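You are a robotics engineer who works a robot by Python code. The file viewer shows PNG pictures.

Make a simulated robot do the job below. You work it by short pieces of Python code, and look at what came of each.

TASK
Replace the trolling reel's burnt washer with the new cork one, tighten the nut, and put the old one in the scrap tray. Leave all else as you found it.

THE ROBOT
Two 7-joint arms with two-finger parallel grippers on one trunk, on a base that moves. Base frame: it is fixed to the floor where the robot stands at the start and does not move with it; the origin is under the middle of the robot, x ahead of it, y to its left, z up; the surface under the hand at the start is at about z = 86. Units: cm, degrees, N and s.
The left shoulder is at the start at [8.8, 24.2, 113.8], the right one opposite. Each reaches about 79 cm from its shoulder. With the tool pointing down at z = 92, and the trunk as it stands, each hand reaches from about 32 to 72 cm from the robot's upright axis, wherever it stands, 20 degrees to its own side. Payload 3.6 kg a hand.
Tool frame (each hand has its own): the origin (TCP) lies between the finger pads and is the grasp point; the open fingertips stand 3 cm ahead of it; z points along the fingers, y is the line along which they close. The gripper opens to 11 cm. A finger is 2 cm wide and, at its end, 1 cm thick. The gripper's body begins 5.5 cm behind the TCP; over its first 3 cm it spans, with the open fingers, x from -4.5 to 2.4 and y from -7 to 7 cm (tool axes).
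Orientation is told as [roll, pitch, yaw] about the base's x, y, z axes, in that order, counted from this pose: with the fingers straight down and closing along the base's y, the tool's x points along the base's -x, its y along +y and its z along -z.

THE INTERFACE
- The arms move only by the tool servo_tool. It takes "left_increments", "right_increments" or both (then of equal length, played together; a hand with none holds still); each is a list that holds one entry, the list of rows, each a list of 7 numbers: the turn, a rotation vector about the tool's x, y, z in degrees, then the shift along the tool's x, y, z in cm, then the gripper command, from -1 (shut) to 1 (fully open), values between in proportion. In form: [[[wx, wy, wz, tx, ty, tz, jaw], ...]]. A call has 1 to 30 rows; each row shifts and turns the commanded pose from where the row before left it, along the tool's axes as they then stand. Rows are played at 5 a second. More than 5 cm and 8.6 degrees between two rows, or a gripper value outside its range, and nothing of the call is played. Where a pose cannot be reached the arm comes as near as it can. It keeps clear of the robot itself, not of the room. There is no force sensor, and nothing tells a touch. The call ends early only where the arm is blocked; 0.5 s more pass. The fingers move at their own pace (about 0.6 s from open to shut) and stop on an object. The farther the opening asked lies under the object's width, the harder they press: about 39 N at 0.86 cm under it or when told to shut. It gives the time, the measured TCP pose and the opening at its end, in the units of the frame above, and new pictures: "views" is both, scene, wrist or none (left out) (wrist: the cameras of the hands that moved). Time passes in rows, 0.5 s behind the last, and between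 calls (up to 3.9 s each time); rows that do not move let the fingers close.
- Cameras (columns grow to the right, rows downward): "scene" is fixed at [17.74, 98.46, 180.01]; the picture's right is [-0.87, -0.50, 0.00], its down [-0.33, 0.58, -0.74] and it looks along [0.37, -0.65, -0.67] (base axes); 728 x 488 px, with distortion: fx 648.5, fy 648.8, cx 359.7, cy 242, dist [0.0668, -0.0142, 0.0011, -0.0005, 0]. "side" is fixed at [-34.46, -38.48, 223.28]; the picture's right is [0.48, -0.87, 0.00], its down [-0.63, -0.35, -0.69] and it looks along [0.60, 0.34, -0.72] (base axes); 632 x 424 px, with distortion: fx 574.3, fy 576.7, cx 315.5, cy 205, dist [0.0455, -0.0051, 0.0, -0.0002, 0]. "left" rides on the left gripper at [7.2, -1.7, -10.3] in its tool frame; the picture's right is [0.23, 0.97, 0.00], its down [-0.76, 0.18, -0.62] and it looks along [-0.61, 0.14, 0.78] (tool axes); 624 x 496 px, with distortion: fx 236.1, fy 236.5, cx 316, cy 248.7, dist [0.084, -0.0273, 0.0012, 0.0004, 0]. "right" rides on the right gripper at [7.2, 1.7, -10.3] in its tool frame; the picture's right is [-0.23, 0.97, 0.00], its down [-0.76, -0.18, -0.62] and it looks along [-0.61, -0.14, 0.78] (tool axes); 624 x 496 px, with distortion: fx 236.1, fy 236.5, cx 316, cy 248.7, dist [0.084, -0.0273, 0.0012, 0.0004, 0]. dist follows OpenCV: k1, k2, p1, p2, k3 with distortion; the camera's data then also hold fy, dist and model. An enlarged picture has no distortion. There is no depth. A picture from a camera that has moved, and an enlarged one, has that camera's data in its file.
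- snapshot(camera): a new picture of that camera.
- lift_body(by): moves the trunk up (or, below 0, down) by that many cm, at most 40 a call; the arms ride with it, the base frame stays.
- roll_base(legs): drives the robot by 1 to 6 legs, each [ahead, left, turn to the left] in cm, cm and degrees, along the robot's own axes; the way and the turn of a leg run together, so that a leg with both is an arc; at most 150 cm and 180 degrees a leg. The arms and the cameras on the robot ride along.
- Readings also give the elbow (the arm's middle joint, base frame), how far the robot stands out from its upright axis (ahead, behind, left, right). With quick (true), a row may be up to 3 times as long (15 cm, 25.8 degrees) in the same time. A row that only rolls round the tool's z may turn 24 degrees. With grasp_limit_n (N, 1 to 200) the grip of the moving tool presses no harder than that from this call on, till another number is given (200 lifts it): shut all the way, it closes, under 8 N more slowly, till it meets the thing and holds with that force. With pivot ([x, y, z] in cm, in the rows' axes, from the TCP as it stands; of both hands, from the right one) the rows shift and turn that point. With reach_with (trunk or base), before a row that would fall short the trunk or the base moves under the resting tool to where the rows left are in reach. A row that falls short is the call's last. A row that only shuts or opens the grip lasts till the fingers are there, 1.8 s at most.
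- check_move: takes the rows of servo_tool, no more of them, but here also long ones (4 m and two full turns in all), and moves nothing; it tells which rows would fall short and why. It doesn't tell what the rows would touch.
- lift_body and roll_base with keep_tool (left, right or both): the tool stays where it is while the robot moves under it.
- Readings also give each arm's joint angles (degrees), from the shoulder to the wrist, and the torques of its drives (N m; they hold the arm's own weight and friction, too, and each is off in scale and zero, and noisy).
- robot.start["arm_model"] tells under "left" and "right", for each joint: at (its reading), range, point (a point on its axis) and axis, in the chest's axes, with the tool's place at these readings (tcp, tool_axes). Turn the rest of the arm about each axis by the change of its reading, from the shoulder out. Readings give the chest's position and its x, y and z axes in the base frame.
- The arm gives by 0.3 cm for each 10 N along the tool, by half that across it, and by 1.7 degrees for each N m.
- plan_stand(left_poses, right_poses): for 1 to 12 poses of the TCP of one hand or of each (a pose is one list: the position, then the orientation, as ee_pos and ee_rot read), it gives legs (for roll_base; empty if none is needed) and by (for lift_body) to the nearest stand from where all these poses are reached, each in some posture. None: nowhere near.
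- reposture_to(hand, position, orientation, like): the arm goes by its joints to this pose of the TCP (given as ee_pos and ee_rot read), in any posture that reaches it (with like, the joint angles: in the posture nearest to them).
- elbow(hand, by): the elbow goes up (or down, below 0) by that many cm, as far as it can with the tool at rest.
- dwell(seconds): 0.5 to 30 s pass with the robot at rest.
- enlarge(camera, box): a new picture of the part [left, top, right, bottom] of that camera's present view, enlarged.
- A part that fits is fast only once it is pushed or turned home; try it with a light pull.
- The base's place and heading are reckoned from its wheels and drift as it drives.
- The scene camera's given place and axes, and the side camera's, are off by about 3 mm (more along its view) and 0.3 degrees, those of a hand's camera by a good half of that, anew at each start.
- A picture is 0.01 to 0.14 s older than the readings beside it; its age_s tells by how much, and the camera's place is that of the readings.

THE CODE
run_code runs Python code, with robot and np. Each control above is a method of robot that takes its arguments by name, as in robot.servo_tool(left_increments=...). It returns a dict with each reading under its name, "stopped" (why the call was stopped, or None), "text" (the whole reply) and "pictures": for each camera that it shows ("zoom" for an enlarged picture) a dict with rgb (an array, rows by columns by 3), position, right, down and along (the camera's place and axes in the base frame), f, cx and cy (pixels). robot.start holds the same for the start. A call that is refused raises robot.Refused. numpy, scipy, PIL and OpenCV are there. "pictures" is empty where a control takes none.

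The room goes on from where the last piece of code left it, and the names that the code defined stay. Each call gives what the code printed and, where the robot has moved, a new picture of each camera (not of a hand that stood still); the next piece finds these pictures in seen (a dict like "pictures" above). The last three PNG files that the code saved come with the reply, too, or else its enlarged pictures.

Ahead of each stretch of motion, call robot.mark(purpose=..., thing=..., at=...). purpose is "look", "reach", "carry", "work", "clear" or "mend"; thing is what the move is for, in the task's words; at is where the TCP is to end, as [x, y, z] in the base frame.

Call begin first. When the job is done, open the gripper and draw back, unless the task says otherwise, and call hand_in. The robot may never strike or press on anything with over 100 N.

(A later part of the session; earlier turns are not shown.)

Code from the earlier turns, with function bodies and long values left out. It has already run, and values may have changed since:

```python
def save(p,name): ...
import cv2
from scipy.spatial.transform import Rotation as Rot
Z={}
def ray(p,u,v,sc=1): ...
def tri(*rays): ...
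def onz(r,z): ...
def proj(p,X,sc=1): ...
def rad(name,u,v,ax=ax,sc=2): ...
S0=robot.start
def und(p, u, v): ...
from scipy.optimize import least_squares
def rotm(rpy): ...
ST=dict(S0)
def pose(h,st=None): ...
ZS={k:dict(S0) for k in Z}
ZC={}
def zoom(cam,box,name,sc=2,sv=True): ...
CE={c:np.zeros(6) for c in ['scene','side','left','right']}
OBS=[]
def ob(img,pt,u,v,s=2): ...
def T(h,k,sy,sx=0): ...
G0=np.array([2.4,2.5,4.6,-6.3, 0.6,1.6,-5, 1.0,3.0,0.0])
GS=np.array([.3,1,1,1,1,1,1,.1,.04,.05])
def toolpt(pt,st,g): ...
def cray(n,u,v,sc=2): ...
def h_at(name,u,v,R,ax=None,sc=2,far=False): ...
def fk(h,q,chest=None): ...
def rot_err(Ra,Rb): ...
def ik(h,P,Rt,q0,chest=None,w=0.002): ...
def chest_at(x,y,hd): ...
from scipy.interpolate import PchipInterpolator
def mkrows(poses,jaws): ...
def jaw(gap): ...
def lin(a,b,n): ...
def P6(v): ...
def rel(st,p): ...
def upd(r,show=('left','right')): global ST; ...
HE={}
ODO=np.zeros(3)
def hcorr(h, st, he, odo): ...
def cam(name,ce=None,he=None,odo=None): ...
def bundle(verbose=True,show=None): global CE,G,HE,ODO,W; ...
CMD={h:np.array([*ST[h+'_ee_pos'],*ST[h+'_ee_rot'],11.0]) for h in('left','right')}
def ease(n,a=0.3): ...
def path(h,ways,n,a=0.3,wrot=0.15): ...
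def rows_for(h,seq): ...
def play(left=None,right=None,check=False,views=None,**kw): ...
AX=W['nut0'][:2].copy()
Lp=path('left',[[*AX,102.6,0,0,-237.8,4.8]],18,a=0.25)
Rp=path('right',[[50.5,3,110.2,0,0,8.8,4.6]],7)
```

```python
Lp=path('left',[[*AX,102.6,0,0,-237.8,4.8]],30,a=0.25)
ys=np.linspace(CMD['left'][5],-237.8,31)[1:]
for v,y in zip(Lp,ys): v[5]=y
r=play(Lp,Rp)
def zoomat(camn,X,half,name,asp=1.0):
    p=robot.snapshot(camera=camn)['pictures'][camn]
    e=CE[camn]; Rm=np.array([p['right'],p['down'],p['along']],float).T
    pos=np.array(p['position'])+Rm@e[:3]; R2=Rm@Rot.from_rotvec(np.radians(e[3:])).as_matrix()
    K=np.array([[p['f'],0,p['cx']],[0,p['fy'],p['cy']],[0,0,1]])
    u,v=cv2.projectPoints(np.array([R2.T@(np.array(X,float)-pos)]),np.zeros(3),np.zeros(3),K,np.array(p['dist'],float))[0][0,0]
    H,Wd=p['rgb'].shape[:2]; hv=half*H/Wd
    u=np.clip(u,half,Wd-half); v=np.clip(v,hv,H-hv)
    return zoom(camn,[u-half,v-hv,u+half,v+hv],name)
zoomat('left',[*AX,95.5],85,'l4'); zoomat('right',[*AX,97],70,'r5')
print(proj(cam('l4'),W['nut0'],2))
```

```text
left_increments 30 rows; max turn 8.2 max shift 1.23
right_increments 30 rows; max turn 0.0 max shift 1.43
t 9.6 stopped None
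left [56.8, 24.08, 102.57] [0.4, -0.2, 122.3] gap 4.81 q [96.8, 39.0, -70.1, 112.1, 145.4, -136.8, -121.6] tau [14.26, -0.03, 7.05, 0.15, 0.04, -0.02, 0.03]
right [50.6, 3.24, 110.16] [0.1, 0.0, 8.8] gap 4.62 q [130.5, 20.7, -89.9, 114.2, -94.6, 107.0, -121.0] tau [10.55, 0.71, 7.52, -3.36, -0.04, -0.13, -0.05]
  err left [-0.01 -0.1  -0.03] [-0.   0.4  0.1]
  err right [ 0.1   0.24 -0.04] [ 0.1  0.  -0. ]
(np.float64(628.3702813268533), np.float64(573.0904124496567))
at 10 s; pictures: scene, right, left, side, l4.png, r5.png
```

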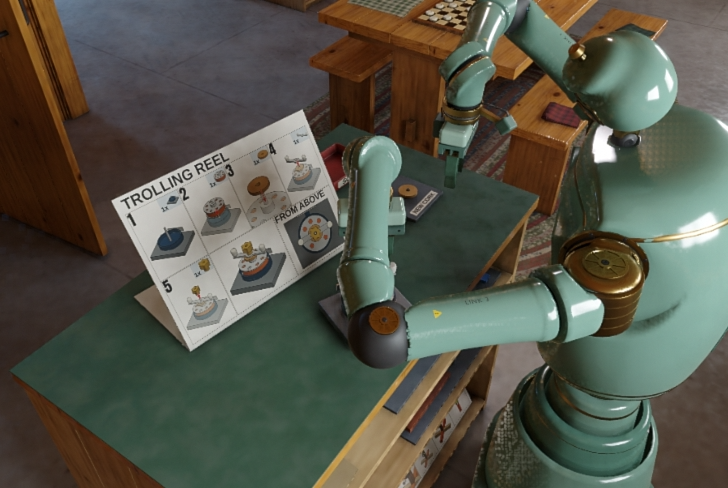

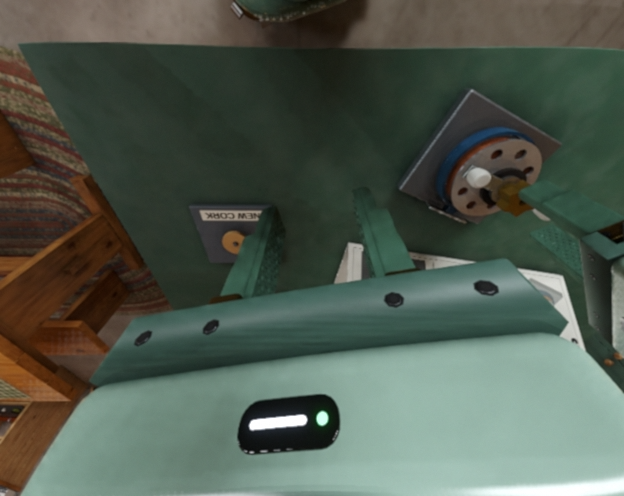

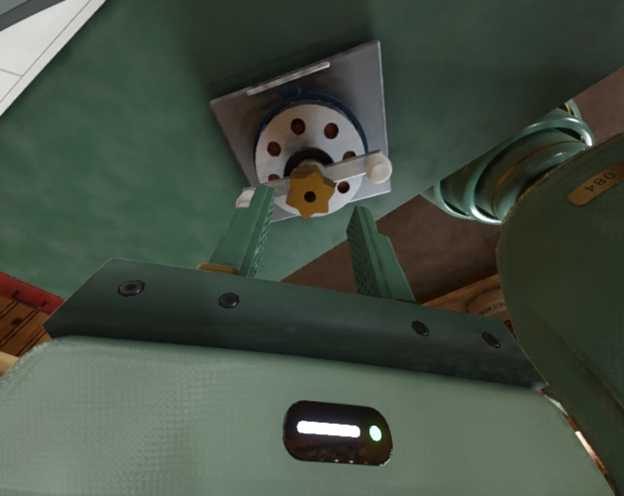

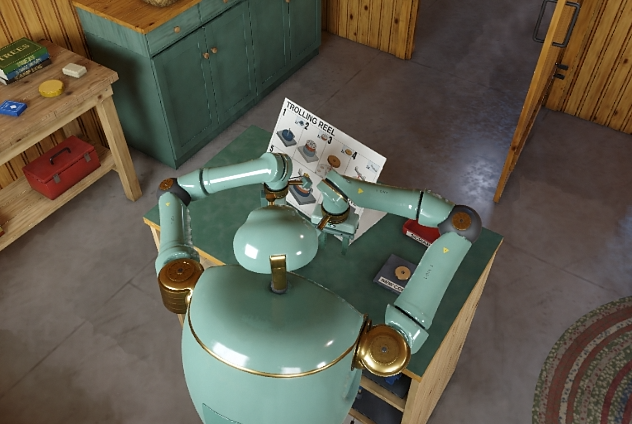

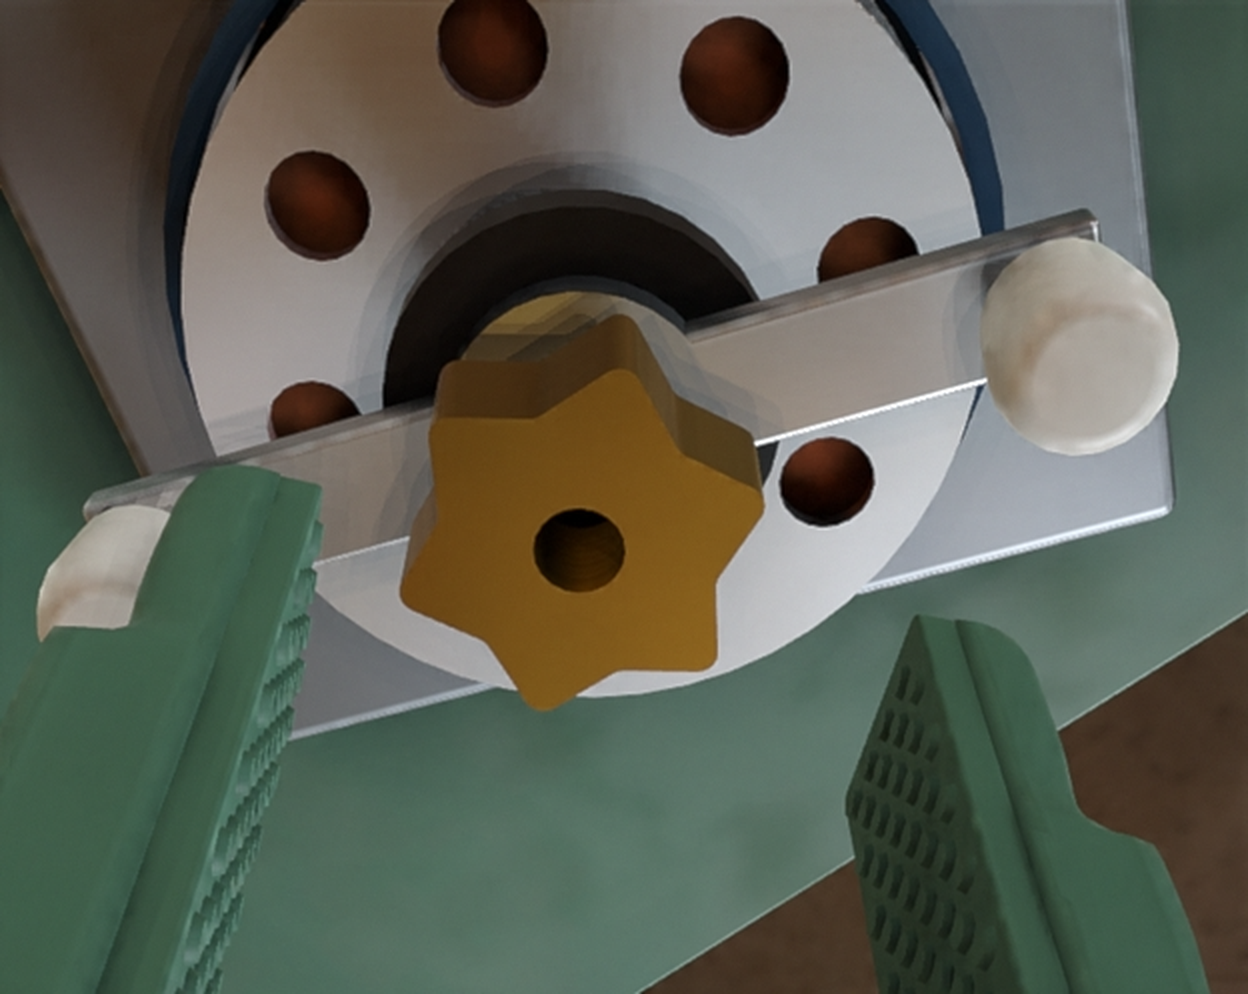

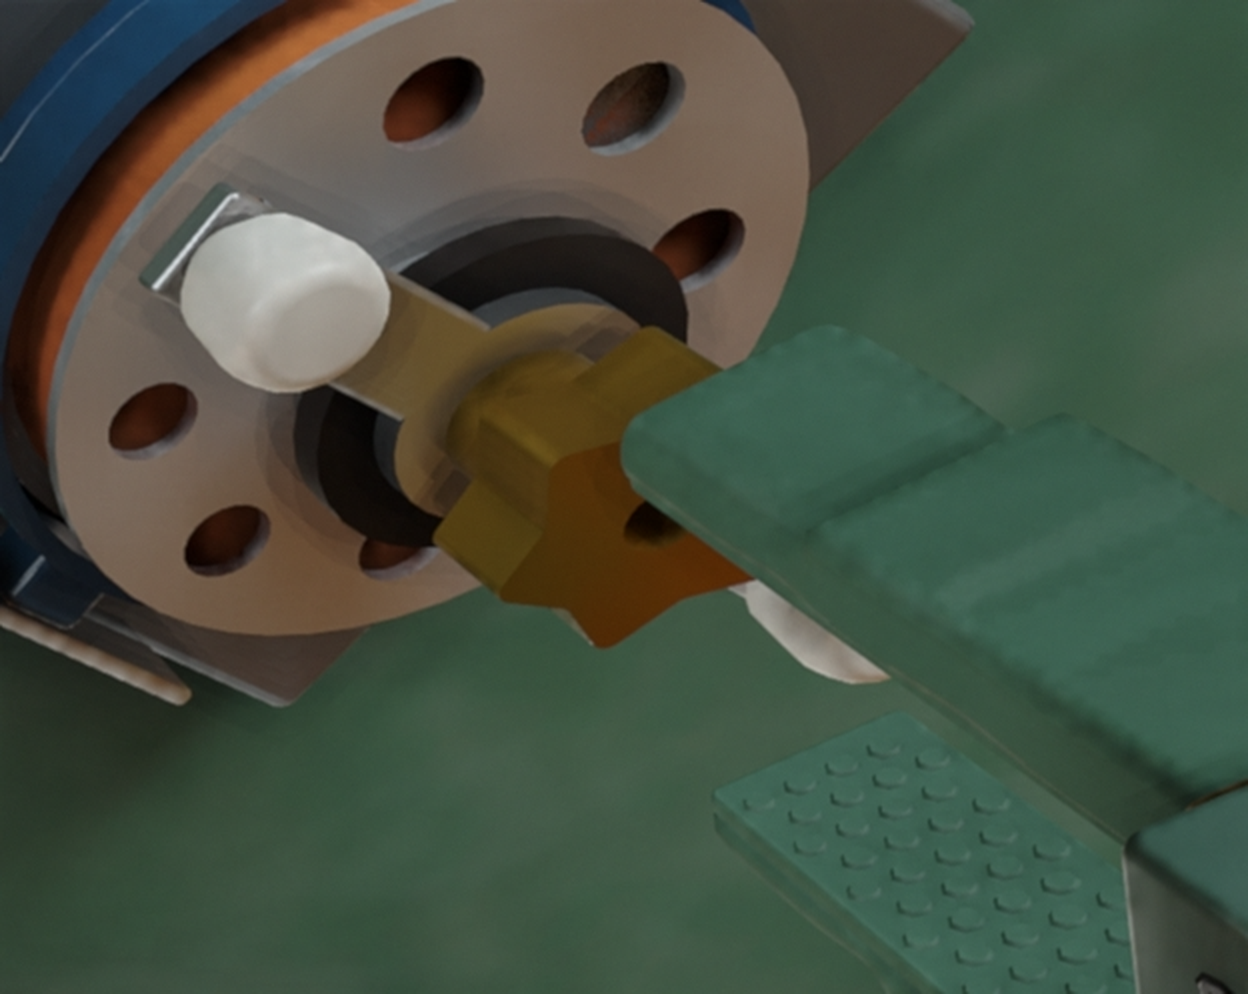

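```python
for n in ['h1','h2','h3','h4','nut0','hubR','plB']: print(n,np.round(proj(cam('l4'),W[n],2)),np.round(proj(cam('r5'),W[n],2)))
p,Rm=pose('left')
for sy in(-1,1):
    for sx in (1,-1):
        X=p+Rm@toolpt(T('left','tip',sy,sx),ST,G); print(sy,sx,np.round(proj(cam('l4'),X,2)),np.round(proj(cam('r5'),X,2)))
print(onz(cray('l4',579,550),97.37), [onz(cray('l4',*uv),92.2) for uv in [(827,481),(734,75),(317,205)]])
print({k:Z['l4'][k] for k in ['position','right','down','along','age_s']})
Rc=np.array([Z['l4'][k] for k in('right','down','along')]).T
print(Rm.T@(Z['l4']['position']-p),(Rm.T@Rc).T)
p0,R0_=pose('left',S0); Rc=np.array([Z['lfa'][k] for k in('right','down','along')]).T
print(R0_.T@(Z['lfa']['position']-p0),(R0_.T@Rc).T)
P,Rt,_=fk('left',ST['left_joint angles']); print(P,np.degrees(Rot.from_matrix(Rt@Rm.T).as_rotvec()))
print(ST['chest position'],ST['chest axes'],ST['robot x, y, heading'])
```

```text
h1 [699. 619.] [622. 107.]
h2 [865. 504.] [423. 101.]
h3 [501. 600.] [684. 250.]
h4 [360. 455.] [588. 430.]
nut0 [628. 573.] [651. 517.]
hubR [761. 478.] [477. 326.]
plB [1194.  525.] [ 198. -451.]
-1 1 [370. 523.] [712. 797.]
-1 -1 [339. 722.] [900. 716.]
1 1 [953. 648.] [635. 494.]
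1 -1 [881. 830.] [841. 393.]
[57.31 24.35 97.37] [array([54.07, 23.35, 92.2 ]), array([58.32, 21.05, 92.2 ]), array([60.62, 25.3 , 92.2 ])]
{'position': array([ 62.37,  19.1 , 112.77]), 'right': array([-0.7012, -0.713 ,  0.0035]), 'down': array([-0.5547,  0.5486,  0.6257]), 'along': array([-0.448 ,  0.4368, -0.7801]), 'age_s': 0.039}
[  7.15009809  -1.97560029 -10.23906249] [[ 0.22797021  0.97369708  0.0025019 ]
 [-0.76229536  0.18006638 -0.62180095]
 [-0.60587346  0.13980778  0.78321478]]
[  6.93433777  -1.65208499 -10.23713216] [[ 0.23089781  0.97299567 -0.0032982 ]
 [-0.76117786  0.17847014 -0.62351244]
 [-0.60609679  0.14658136  0.78184536]]
[ 56.86033638  23.96775572 102.67283682] [-0.0123669  -0.20345487  0.07987589]
[21.21, 2.07, 114.25] [[0.9701, 0.1493, -0.1915], [-0.1522, 0.9884, 0.0], [0.1893, 0.0292, 0.9815]] [14.42, 1.09, 8.6]
at 10 s; pictures: none, as the robot has not moved
```

```python
for n in ['lfa','l3','l4','r1','r3','r5']:
    h=ZC[n]; p,Rm=pose(h,ZS[n]); Rc=np.array([Z[n][k] for k in('right','down','along')]).T
    nom=np.array([7.2,-1.7 if h=='left' else 1.7,-10.3])
    t=Rm.T@(Z[n]['position']-p); print(n,t.round(2),'base diff',(Rm@(t-nom)).round(2),(Rm.T@Rc).T.round(4).tolist())
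print(S0['pictures']['left']['position'],Z['lfa']['position'])
s=robot.snapshot(camera='left'); print(s['text']); print({k:v for k,v in s['pictures']['left'].items() if k!='rgb'})
```

```text
lfa [  6.93  -1.65 -10.24] base diff [ 0.27  0.05 -0.06] [[0.2309, 0.973, -0.0033], [-0.7612, 0.1785, -0.6235], [-0.6061, 0.1466, 0.7818]]
l3 [  7.    -1.69 -10.37] base diff [0.2  0.04 0.07] [[0.2257, 0.9741, 0.0006], [-0.762, 0.1769, -0.6229], [-0.6069, 0.1402, 0.7823]]
l4 [  7.15  -1.98 -10.24] base diff [ 0.21  0.19 -0.06] [[0.228, 0.9737, 0.0025], [-0.7623, 0.1801, -0.6218], [-0.6059, 0.1398, 0.7832]]
r1 [  7.19   1.76 -10.38] base diff [0.01 0.06 0.08] [[-0.2281, 0.9736, -0.0018], [-0.7622, -0.1797, -0.622], [-0.6059, -0.1405, 0.783]]
r3 [  7.18   1.69 -10.35] base diff [ 0.03 -0.01  0.05] [[-0.2285, 0.9736, 0.0017], [-0.7627, -0.178, -0.6216], [-0.6049, -0.1434, 0.7833]]
r5 [  7.32   1.7  -10.49] base diff [-0.12 -0.02  0.19] [[-0.228, 0.9737, -0.0], [-0.7619, -0.1785, -0.6227], [-0.6062, -0.142, 0.7826]]
[ 30.03  43.28 117.98] [ 30.03  43.28 117.98]
taken
{'position': array([ 62.37,  19.1 , 112.77]), 'right': array([-0.7012, -0.713 ,  0.0035]), 'down': array([-0.5547,  0.5486,  0.6257]), 'along': array([-0.448 ,  0.4368, -0.7801]), 'f': 236.1, 'cx': 316.0, 'cy': 248.7, 'fy': 236.5, 'dist': array([ 0.084 , -0.0273,  0.0012,  0.0004,  0.    ]), 'model': 'radial', 'age_s': 0.039}
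at 10 s; pictures: none, as the robot has not moved
```

```python
MOUNT={'left':(np.array([7.2,-1.7,-10.3]),np.array([[0.228,0.9737,0],[-0.7622,0.1785,-0.6223],[-0.606,0.1419,0.7827]]).T),
       'right':(np.array([7.2,1.7,-10.3]),np.array([[-0.228,0.9737,0],[-0.7622,-0.1785,-0.6223],[-0.606,-0.1419,0.7827]]).T)}
for h in MOUNT:
    U,_,Vt=np.linalg.svd(MOUNT[h][1]); MOUNT[h]=(MOUNT[h][0],U@Vt)
def tcam(name,ce=None):
    p=Z[name]; e=(ce or CE)[ZC[name]]; t,Rm=MOUNT[ZC[name]]
    R2=Rm@Rot.from_rotvec(np.radians(e[3:])).as_matrix()
    return dict(position=t+Rm@e[:3],right=R2[:,0],down=R2[:,1],along=R2[:,2],f=p['f'],cx=p['cx'],cy=p['cy'])
def cam(name,ce=None,he=None,odo=None):
    p=Z[name]; c=ZC[name]
    if c in('left','right'):
        tc=tcam(name,ce); P,Rm=pose(c,ZS[name]); Rc,t=hcorr(c,ZS[name],HE if he is None else he,ODO if odo is None else odo)
        P=Rc@P+t; Rm=Rc@Rm
        return dict(tc,position=P+Rm@tc['position'],right=Rm@tc['right'],down=Rm@tc['down'],along=Rm@tc['along'])
    e=(ce or CE)[c]; Rm=np.array([p['right'],p['down'],p['along']],float).T
    U,_,Vt=np.linalg.svd(Rm); Rm=U@Vt
    R2=Rm@Rot.from_rotvec(np.radians(e[3:])).as_matrix()
    return dict(position=np.array(p['position'])+Rm@e[:3],right=R2[:,0],down=R2[:,1],along=R2[:,2],f=p['f'],cx=p['cx'],cy=p['cy'])
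def tray_(n,u,v,sc=2): return ray(tcam(n),u,v,sc)
import inspect
HS=np.array([.1,.1,.08,.15,.15,.15])
def bundle(verbose=True,show=None):
    global CE,G,W,HE,ODO
    names=sorted({o[3] for o in OBS if isinstance(o[3],str)})
    w0=[W[n] if n in W else tri(*[cray(o[0],o[1],o[2],2) for o in OBS if o[3]==n])[0] for n in names]
    cs=list(CE)
    hs=sorted({(ZC[o[0]],ZS[o[0]]['clock']) for o in OBS if ZC[o[0]] in('left','right')}|{(o[3][0],ZS[o[0]]['clock']) for o in OBS if not isinstance(o[3],str)})
    k0=37+6*len(hs)
    def unpack(x):
        return {c:x[6*i:6*i+6] for i,c in enumerate(cs)},x[24:34],x[34:37],{h:x[37+6*i:43+6*i] for i,h in enumerate(hs)},{n:x[k0+3*i:k0+3+3*i] for i,n in enumerate(names)}
    def res(x,det=False):
        ce,g,odo,he,w=unpack(x); out=[]; cams={}; hp={}
        for img,u,v,pt,s in OBS:
            if img not in cams: cams[img]=cam(img,ce,he,odo)
            if isinstance(pt,str): X=w[pt]; extra=0.015
            else:
                key=(pt[0],ZS[img]['clock'])
                if key not in hp:
                    p,Rm=pose(pt[0],ZS[img]); Rc,t=hcorr(pt[0],ZS[img],he,odo); hp[key]=(Rc@p+t,Rc@Rm)
                p,Rm=hp[key]; X=p+Rm@toolpt(pt,ZS[img],g); extra=0.01
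            c=cams[img]; a,b=proj(c,X,2); dist=(X-c['position'])@c['along']; k=2*c['f']/dist
            ss=np.hypot(s,extra*k)
            out+=[(a-u)/ss,(b-v)/ss]
            if det and np.hypot(*out[-2:])>2: print(img,pt,round(a-u,1),round(b-v,1),'cm',round(np.hypot(a-u,b-v)/k,3))
        for c in cs:
            f=1 if c in('scene','side') else .6
            out+=list(ce[c]/(f*np.array([.3,.3,.5,.3,.3,.3])))
        out+=list((g-G0)/GS); out+=list(odo/.5)
        for h in hs: out+=list(he[h]/HS)
        return np.array(out)
    x0=np.concatenate([np.ravel([CE[c] for c in cs]),G,ODO,np.ravel([HE.get(h,np.zeros(6)) for h in hs]),np.ravel(w0)])
    r=least_squares(res,x0,loss='soft_l1',max_nfev=15); CE,G,ODO,HE,W=unpack(r.x)
    sd=np.sqrt(np.diag(np.linalg.inv(r.jac.T@r.jac))); ws=unpack(sd)[-1]
    if verbose:
        res(r.x,True); print('cost',r.cost,len(r.fun))
        for c in cs: print(c,CE[c].round(2))
        print(G.round(2),'odo',ODO.round(2))
        for h in hs: print(h,HE[h].round(2))
        for n in (show or names): print(n,W[n].round(2),ws[n].round(2))
ob('l4','nut0',579,550);ob('l4','h2',827,481);ob('l4','hubR',757,445,3)
ob('l4','h7',734,75);ob('r3','h7',473,735);ob('r5','h7',153,420)
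ob('l4','h8',493,47,3);ob('d1','h8',791,426);ob('r5','h8',227,540)
ob('r5','h2',434,103);ob('r5','h1',633,108);ob('r5','hubR',491,329,3);ob('l4','plB',1166,512,4)
ob('l4',T('left','tip',-1,1),321,485,3);ob('l4',T('left','tip',1,1),917,616,3);ob('l4',T('left','tip',1,-1),846,798,4)
ob('r5',T('left','tip',-1,1),712,798,4);ob('r5',T('left','tip',-1,-1),902,710,4)
CE['left'][:3]=0
bundle()
def intool(n,u,v,z):
    # point at world height z seen in hand picture n, in the tool frame and in the reading's frame
    P,Rm=pose(ZC[n],ZS[n]); o,d=tray_(n,u,v); ow=P+Rm@o; dw=Rm@d; X=ow+dw*(z-ow[2])/dw[2]
    return (Rm.T@(X-P)).round(3),X.round(3)
print(intool('l4',579,550,97.37))
```

```text
l4 hubR -36.9 7.9 cm 0.411
cost 32.277502353562475 335
scene [ 0.2   0.16 -0.08 -0.04  0.48 -0.05]
side [-0.04  0.07 -0.32 -0.19  0.04  0.11]
left [ 0.17 -0.06  0.09  0.12  0.19  0.02]
right [-0.03 -0.12 -0.17 -0.03 -0.12  0.06]
[ 2.31  2.52  4.6  -6.43  0.55  1.65 -4.88  0.96  3.    0.1 ] odo [-0.04 -0.08 -0.1 ]
('left', 0.0) [ 0.01  0.01 -0.01  0.03  0.    0.17]
('left', 2.4) [ 0.01 -0.02 -0.01 -0.03  0.07 -0.09]
('left', 9.6) [-0.03 -0.03 -0.06  0.02  0.03  0.03]
('right', 0.0) [-0.   -0.   -0.    0.09 -0.02 -0.17]
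('right', 2.4) [ 0.04 -0.    0.02 -0.03  0.03 -0.03]
('right', 9.6) [-0.04 -0.09  0.01 -0.05 -0.01  0.02]
K1 [ 60.52 -16.36  86.77] [0.11 0.11 0.12]
K2 [ 62.33 -16.51  86.77] [0.11 0.13 0.14]
N1 [61.28 -6.33 86.81] [0.1  0.09 0.11]
N2 [63.09 -6.48 86.8 ] [0.1  0.09 0.11]
barL [58.85 29.43 94.48] [0.07 0.07 0.09]
barR [53.61 19.69 94.55] [0.07 0.07 0.09]
cork [ 66.21 -11.77  88.55] [0.11 0.11 0.13]
h1 [53.82 25.86 92.19] [0.07 0.06 0.08]
h2 [53.54 23.28 92.2 ] [0.06 0.06 0.08]
h3 [55.83 27.51 92.19] [0.07 0.07 0.08]
h4 [58.41 27.27 92.23] [0.12 0.15 0.18]
h7 [57.79 20.99 92.14] [0.07 0.07 0.1 ]
h8 [59.79 22.62 92.2 ] [0.07 0.07 0.1 ]
hubR [55.58 23.38 94.53] [0.07 0.07 0.08]
nut0 [56.83 24.25 97.38] [0.06 0.06 0.07]
plA [54.67 33.68 87.75] [0.08 0.08 0.1 ]
plB [47.76 20.83 87.83] [0.07 0.07 0.11]
tabL [48.52 71.31 85.81] [1.   1.36 1.64]
tabR [ 39.63 -27.62  86.46] [0.13 0.35 0.31]
(array([-0.166, -0.191,  5.199]), array([56.832, 24.318, 97.37 ]))
at 10 s; pictures: none, as the robot has not moved
```

```python
OBS[:]=[o for o in OBS if not(o[0]=='l4' and o[3]=='hubR')]
c=intool('l4',579,550,97.37)[1]
for uv in [(625,369),(764,505),(713,668),(540,711),(402,600),(432,424)]:
    q=intool('l4',*uv,97.37)[1]-c; print(np.hypot(*q[:2]).round(2),(np.degrees(np.arctan2(q[1],q[0]))%60).round(1),end='; ')
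print()
AXL=CMD['left'][:2]+np.array([0.03,0.2])
Lp=path('left',[[*AXL,98.45,0,0,-237.8,4.8]],5)
Lp+=[np.array([*AXL,98.45,0,0,-237.8,0])]
robot.mark(purpose='reach',thing='nut of the trolling reel',at=[*AXL,98.45])
r=play(Lp)
zoomat('left',[*AX,96.5],70,'l5'); zoomat('right',[*AX,96],70,'r6')
```

```text
1.81 1.6; 1.8 0.1; 1.85 1.2; 1.84 2.1; 1.81 2.4; 1.82 2.0; 
left_increments 6 rows; max turn 0.0 max shift 1.05
t 11.5 stopped None
left [56.8, 24.31, 98.49] [0.0, 0.0, 122.2] gap 2.86 q [89.3, 39.4, -68.6, 113.6, 137.5, -135.0, -123.9] tau [13.48, 1.06, 6.36, 0.59, 0.0, -0.17, 0.12]
  err left [-0.04 -0.07  0.04] [0. 0. 0.]
at 12 s; pictures: scene, left, side, l5.png, r6.png
```

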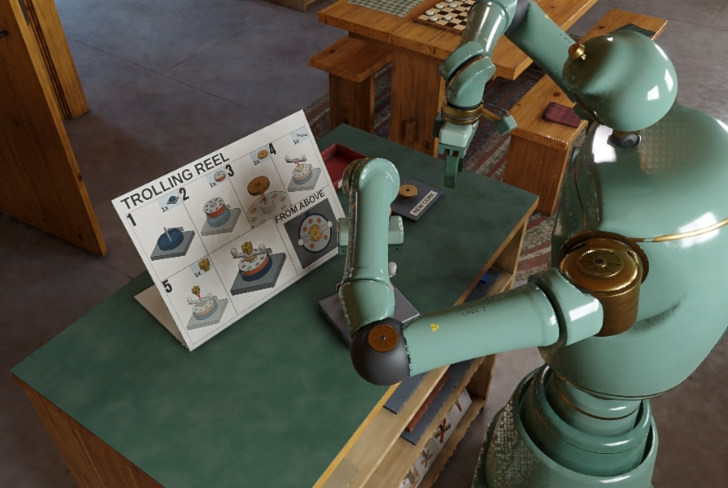

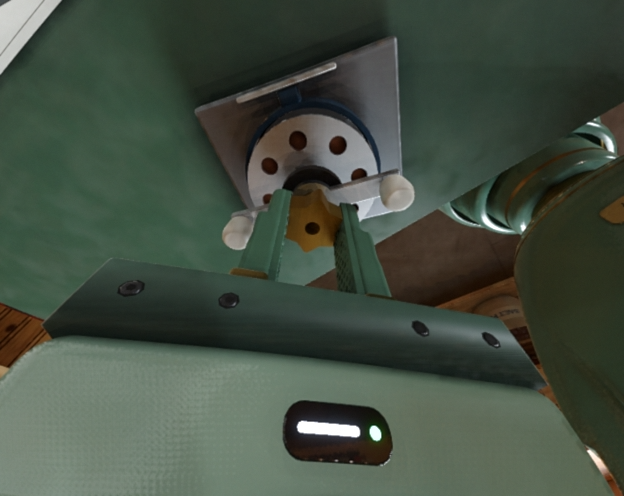

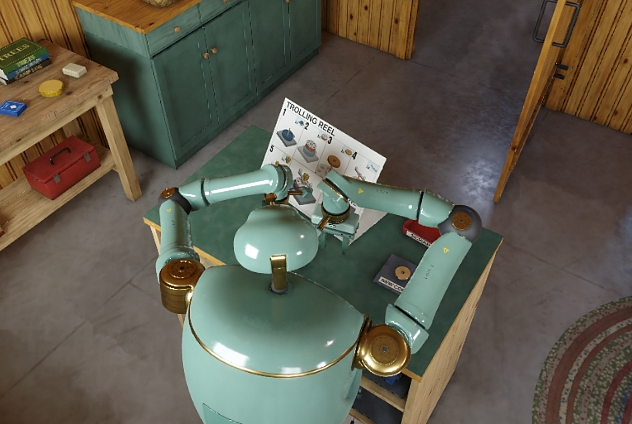

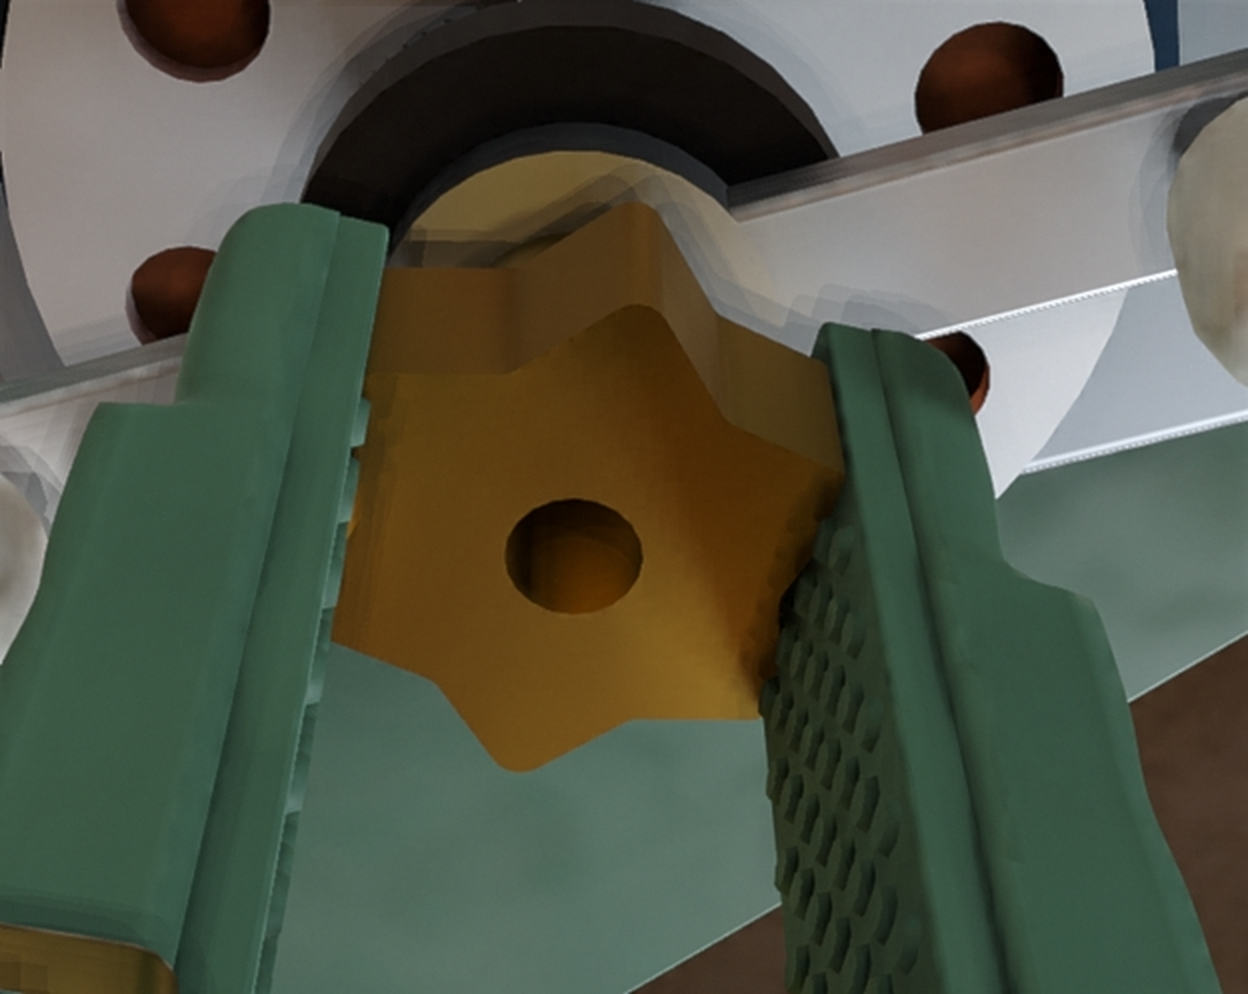

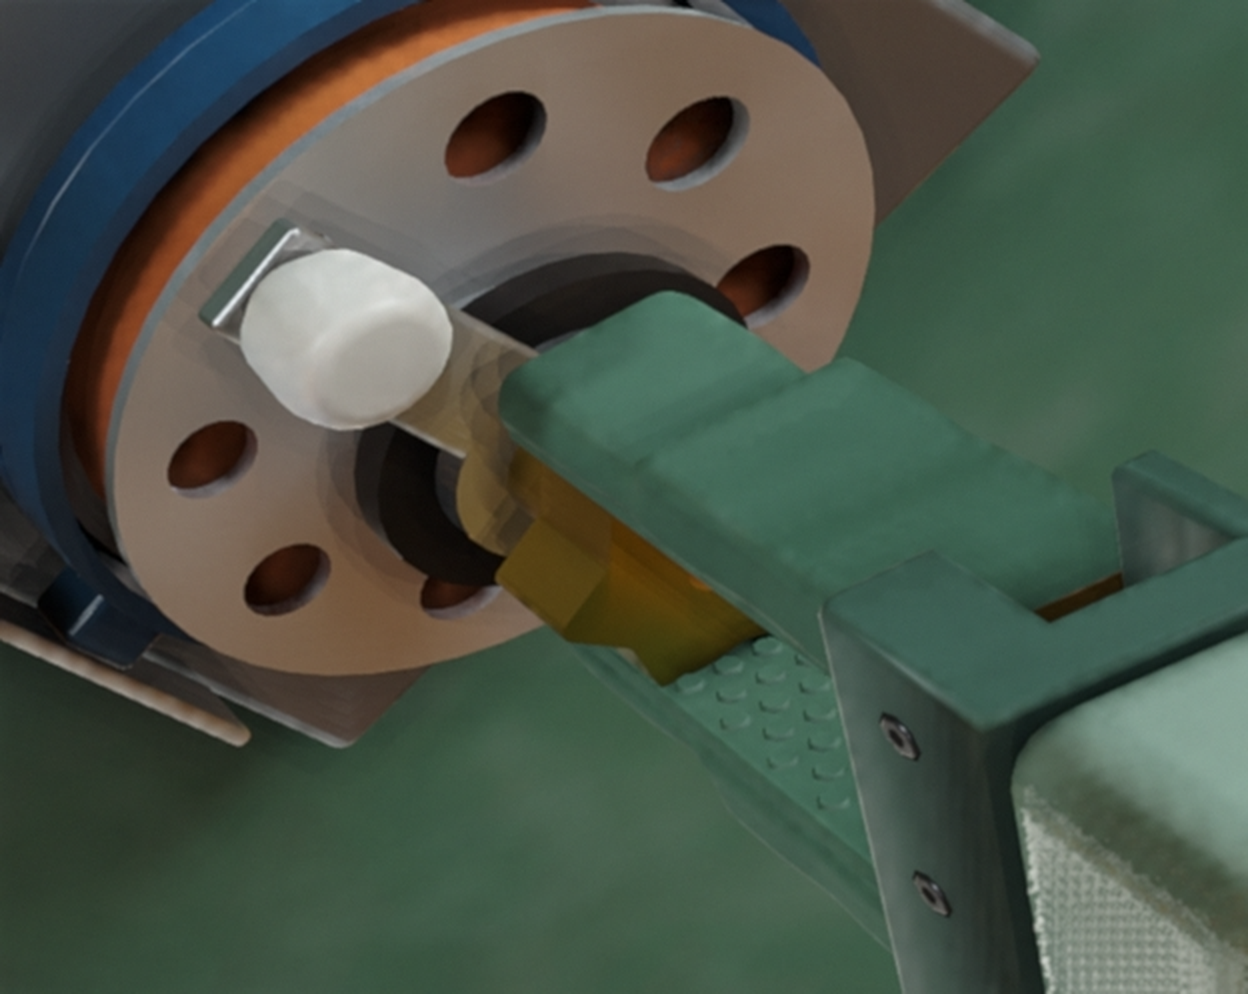

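```python
print(intool('l5',573,556,97.37))
def roll(h,dyaw,n,dz=0,gap=None,a=0.25):
    v=CMD[h].copy(); v[5]+=dyaw; v[2]+=dz
    if gap is not None: v[6]=gap
    seq=path(h,[v],n,a=a)
    for s in seq: s[6]=v[6]
    return seq
robot.mark(purpose='work',thing='nut of the trolling reel (unscrew)',at=[*AXL,98.5])
r=play(roll('left',24,4))
zoomat('right',[*AX,96],70,'r7'); zoomat('left',[*AX,96.5],70,'l6')
```

```text
(array([-0.083,  0.004,  1.12 ]), array([56.752, 24.378, 97.37 ]))
left_increments 4 rows; max turn 7.3 max shift 0.0
t 12.9 stopped None
left [56.81, 24.32, 98.49] [0.0, 0.0, 146.1] gap 2.86 q [93.5, 40.5, -73.8, 113.6, 135.4, -128.7, -104.1] tau [13.41, 1.24, 6.35, 0.46, 0.2, 0.02, 0.05]
  err left [-0.03 -0.06  0.04] [ 0.   0.  -0.1]
at 13 s; pictures: scene, left, side, r7.png, l6.png
```

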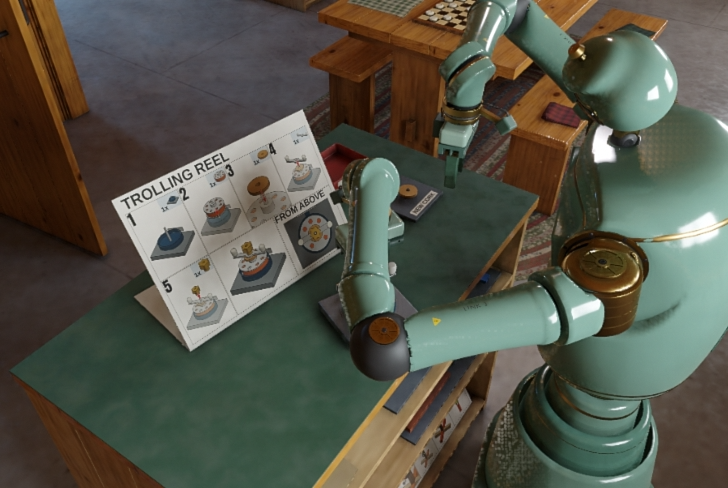

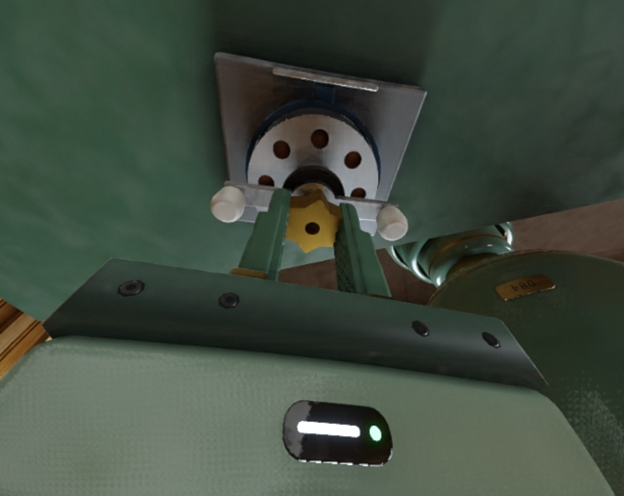

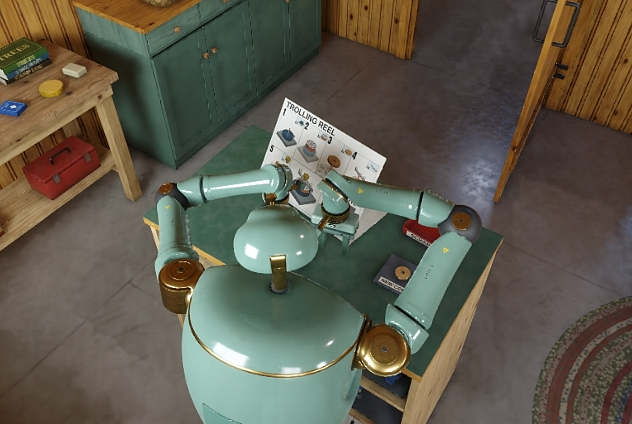

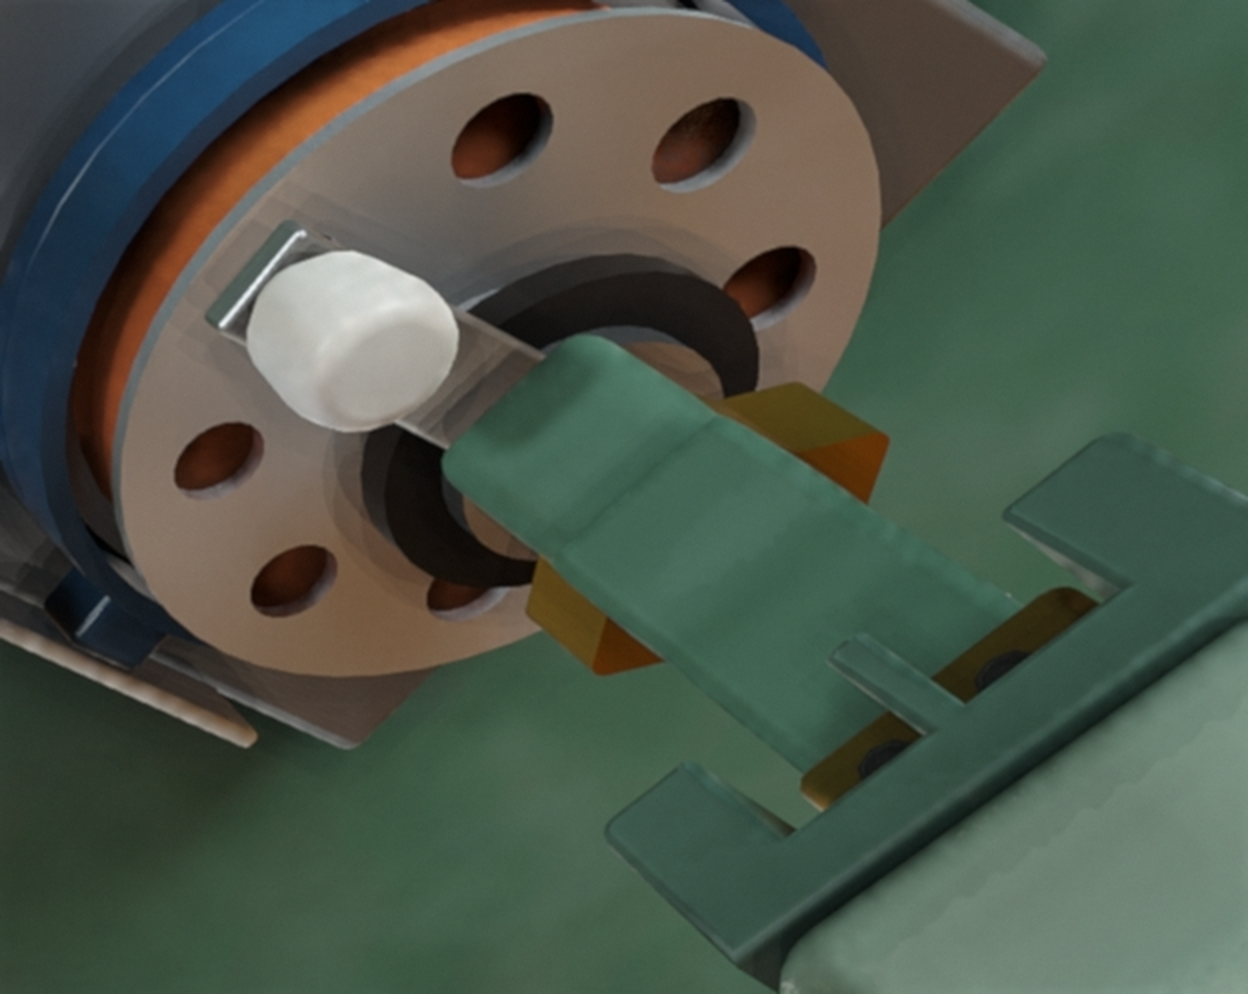

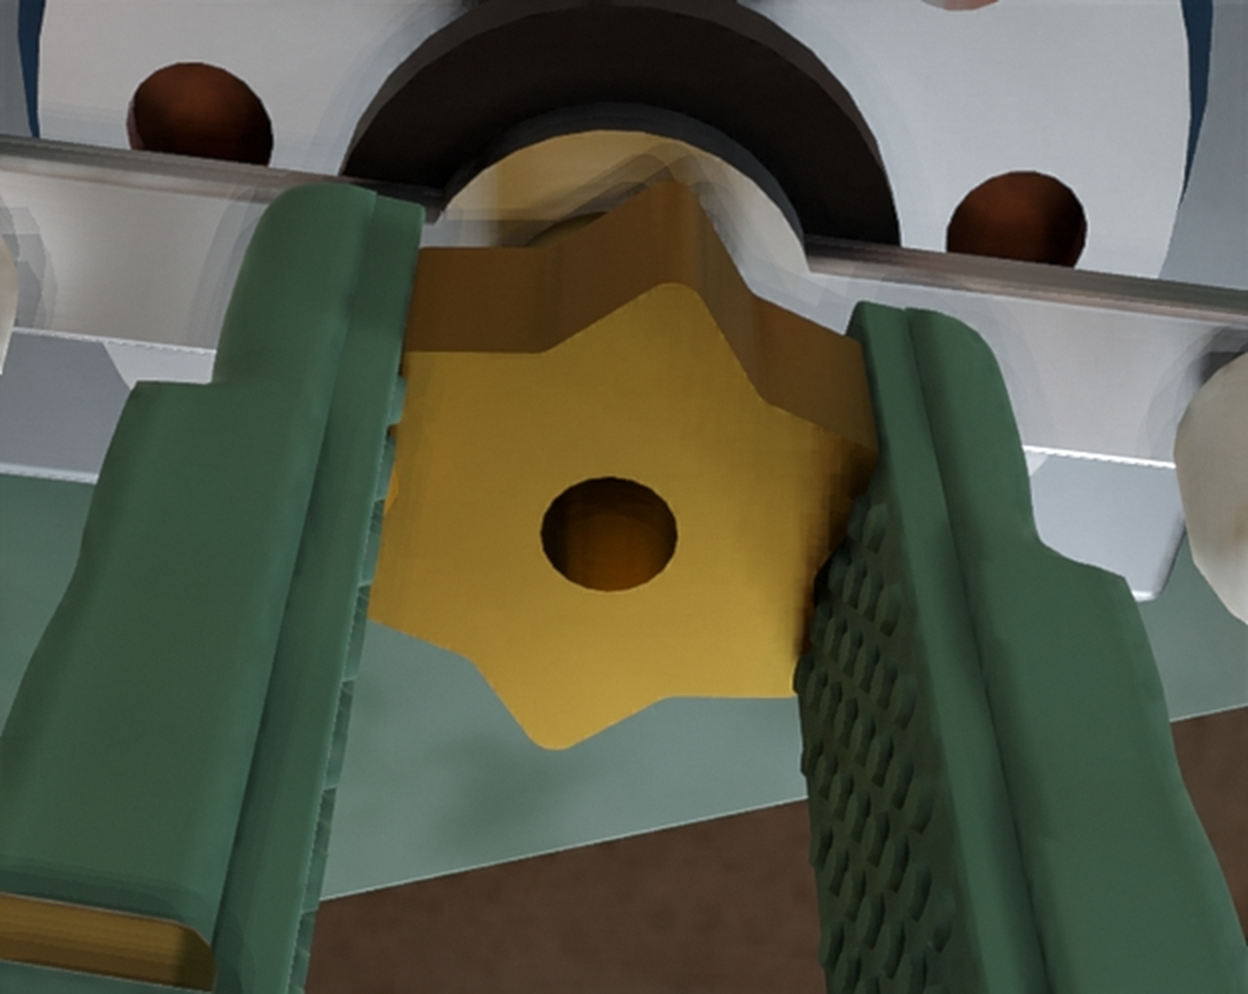

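```python
r=play(roll('left',246,14,a=0.2))
zoomat('right',[*AX,96],70,'r8'); zoomat('left',[*AX,96.5],70,'l7')
print(intool('l6',609,534,97.37))
```

```text
left_increments 14 rows; max turn 20.5 max shift 0.0
t 16.1 stopped None
left [56.93, 24.27, 98.5] [0.0, -0.1, 32.7] gap 2.86 q [132.7, 36.2, -121.8, 113.8, 133.3, -83.1, 114.9] tau [12.28, -1.25, 4.82, -1.3, 0.28, -0.37, 0.04]
  err left [ 0.09 -0.11  0.05] [ 0.1 -0.1  0.5]
(array([-0.083,  0.007,  1.12 ]), array([56.737, 24.36 , 97.37 ]))
at 16 s; pictures: scene, left, side, r8.png, l7.png
```

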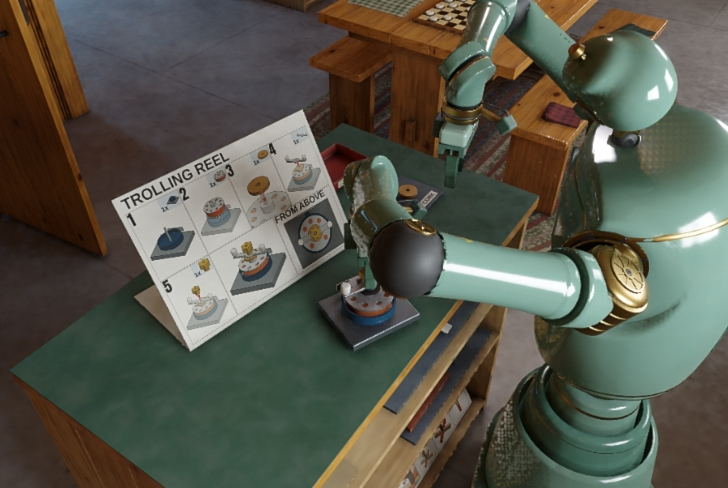

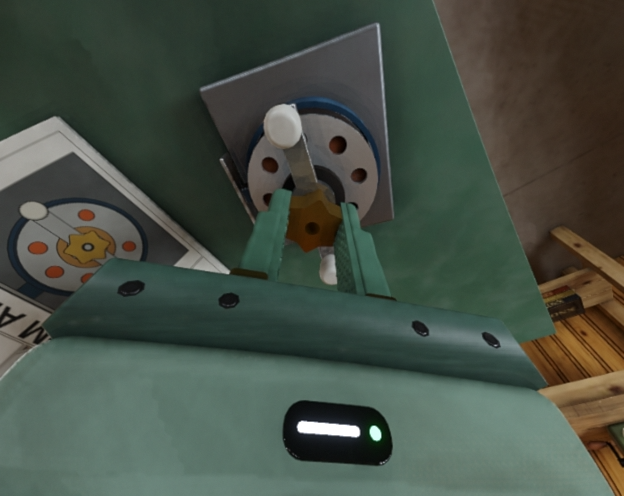

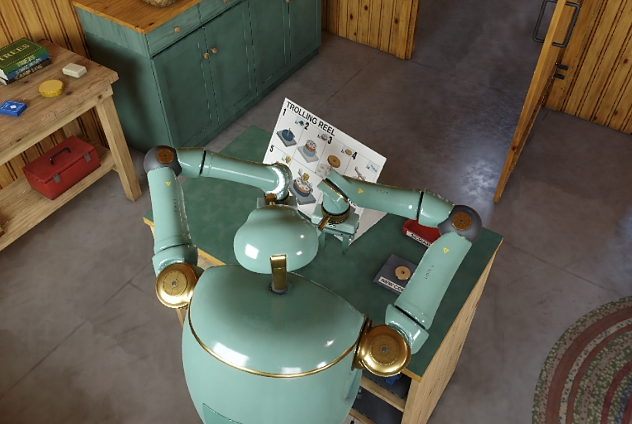

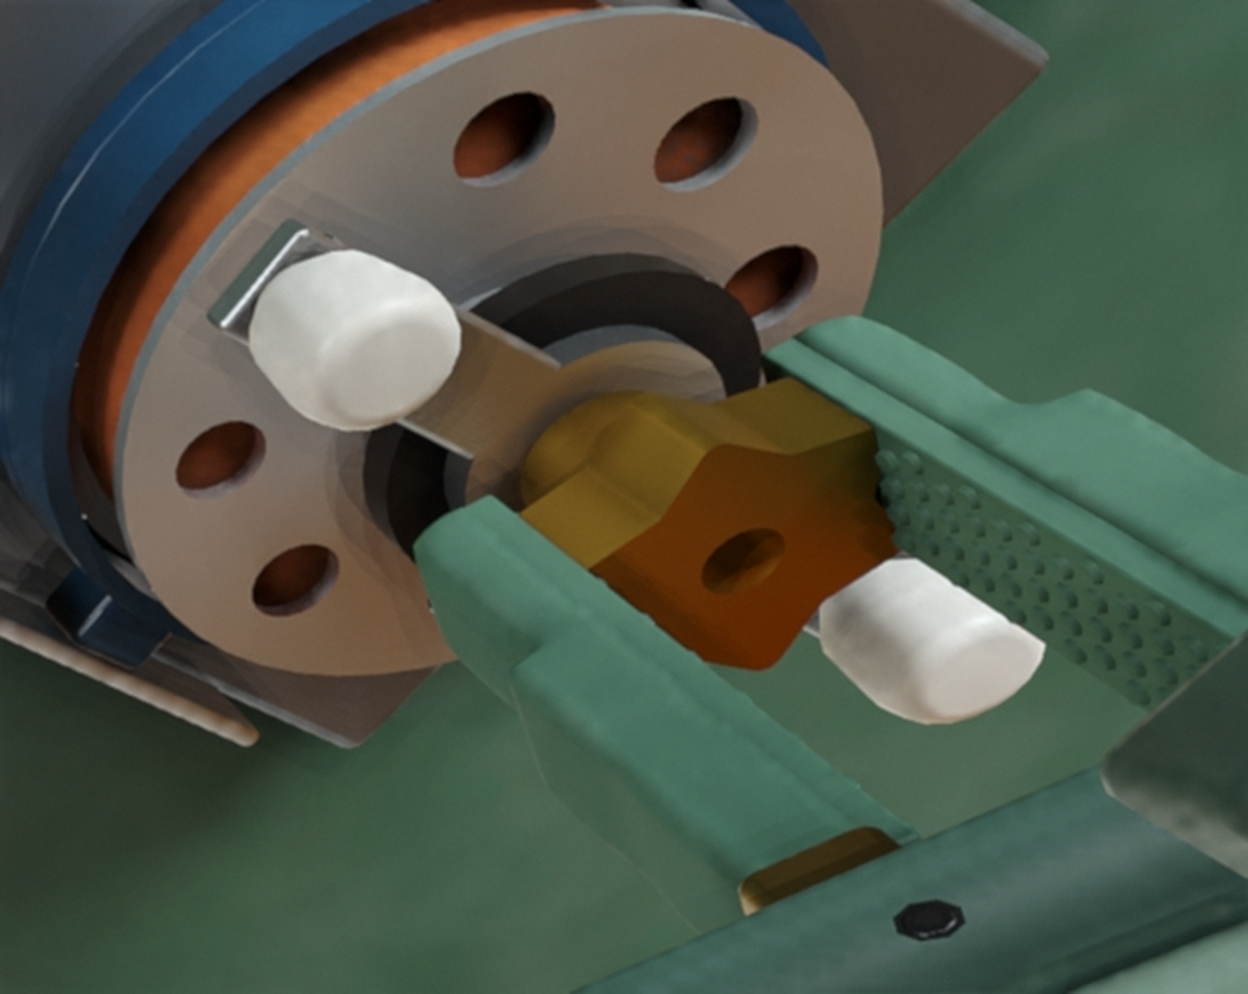

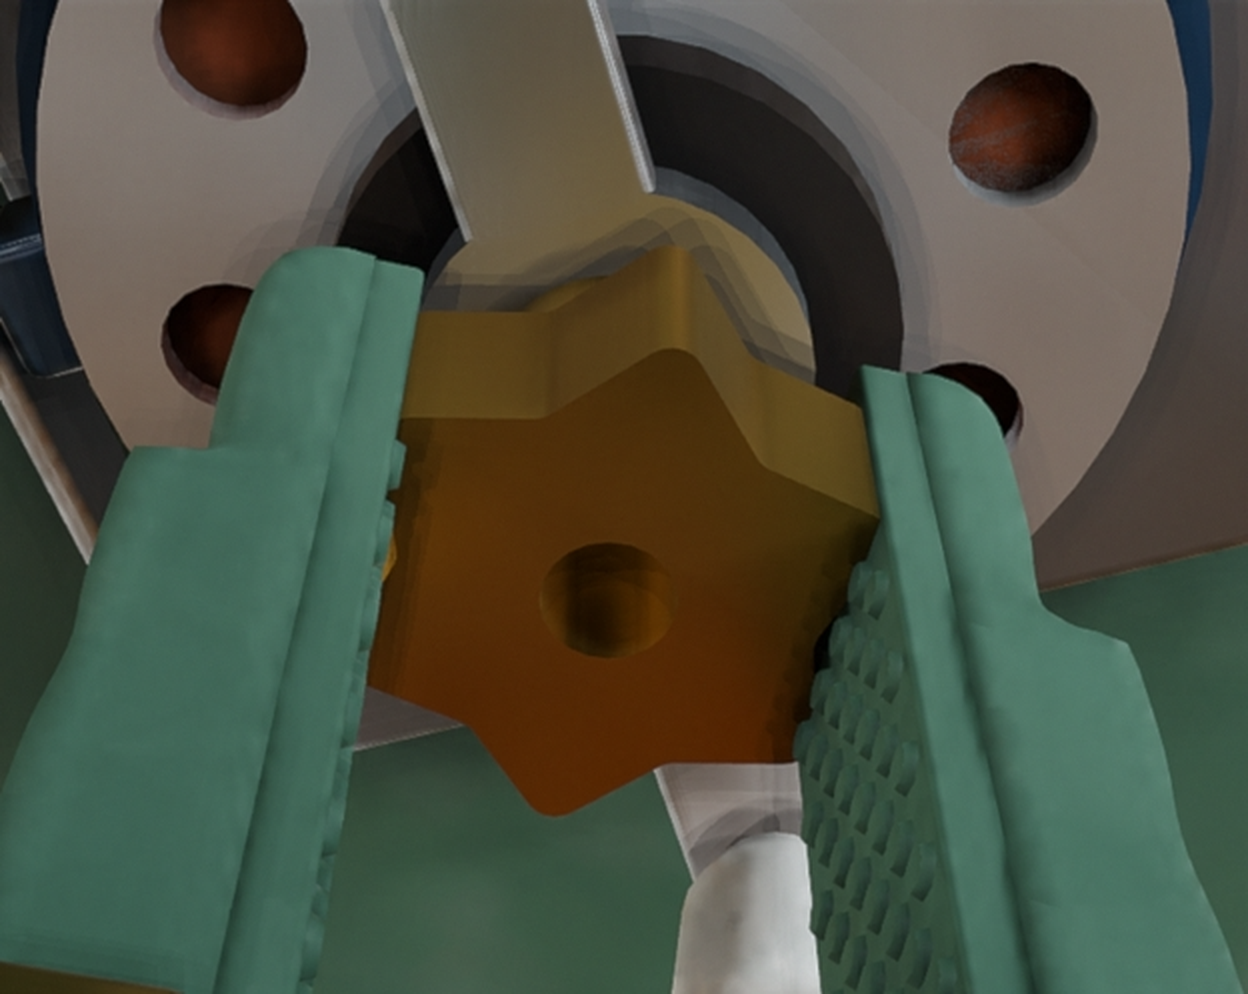

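```python
def axis_h(n,u,v,ax):
    o,d=cray(n,u,v); t=((ax-o[:2])@d[:2])/(d[:2]@d[:2]); X=o+t*d; return X.round(3),np.linalg.norm(X[:2]-ax).round(3)
HE[('right',ST['clock'])]=HE[('right',9.6)]
AX=W['nut0'][:2].copy()
print([np.round(proj(cam('r8'),W[n],2)) for n in('h2','h1','h7','h8')],'obs (504,139),(706,144),(221,459),(295,580)')
print(axis_h('r8',743,561,AX),axis_h('r3',805,776,AX))
print(intool('l7',609,600,97.37))
print(ST['right_ee_pos'],ZS['r5']['right_ee_pos'])
zoomat('scene',[*AX,94.5],30,'s4')
zoomat('right',[*AX,95.5],35,'r9')
```

```text
[array([507., 137.]), array([709., 143.]), array([221., 459.]), array([298., 580.])] obs (504,139),(706,144),(221,459),(295,580)
(array([56.848, 24.241, 97.441]), np.float64(0.024)) (array([56.831, 24.252, 97.378]), np.float64(0.003))
(array([-0.088,  0.012,  1.13 ]), array([56.999, 24.329, 97.37 ]))
[50.63, 3.2, 110.16] [50.6, 3.24, 110.16]
at 16 s; pictures: s4.png, r9.png
```

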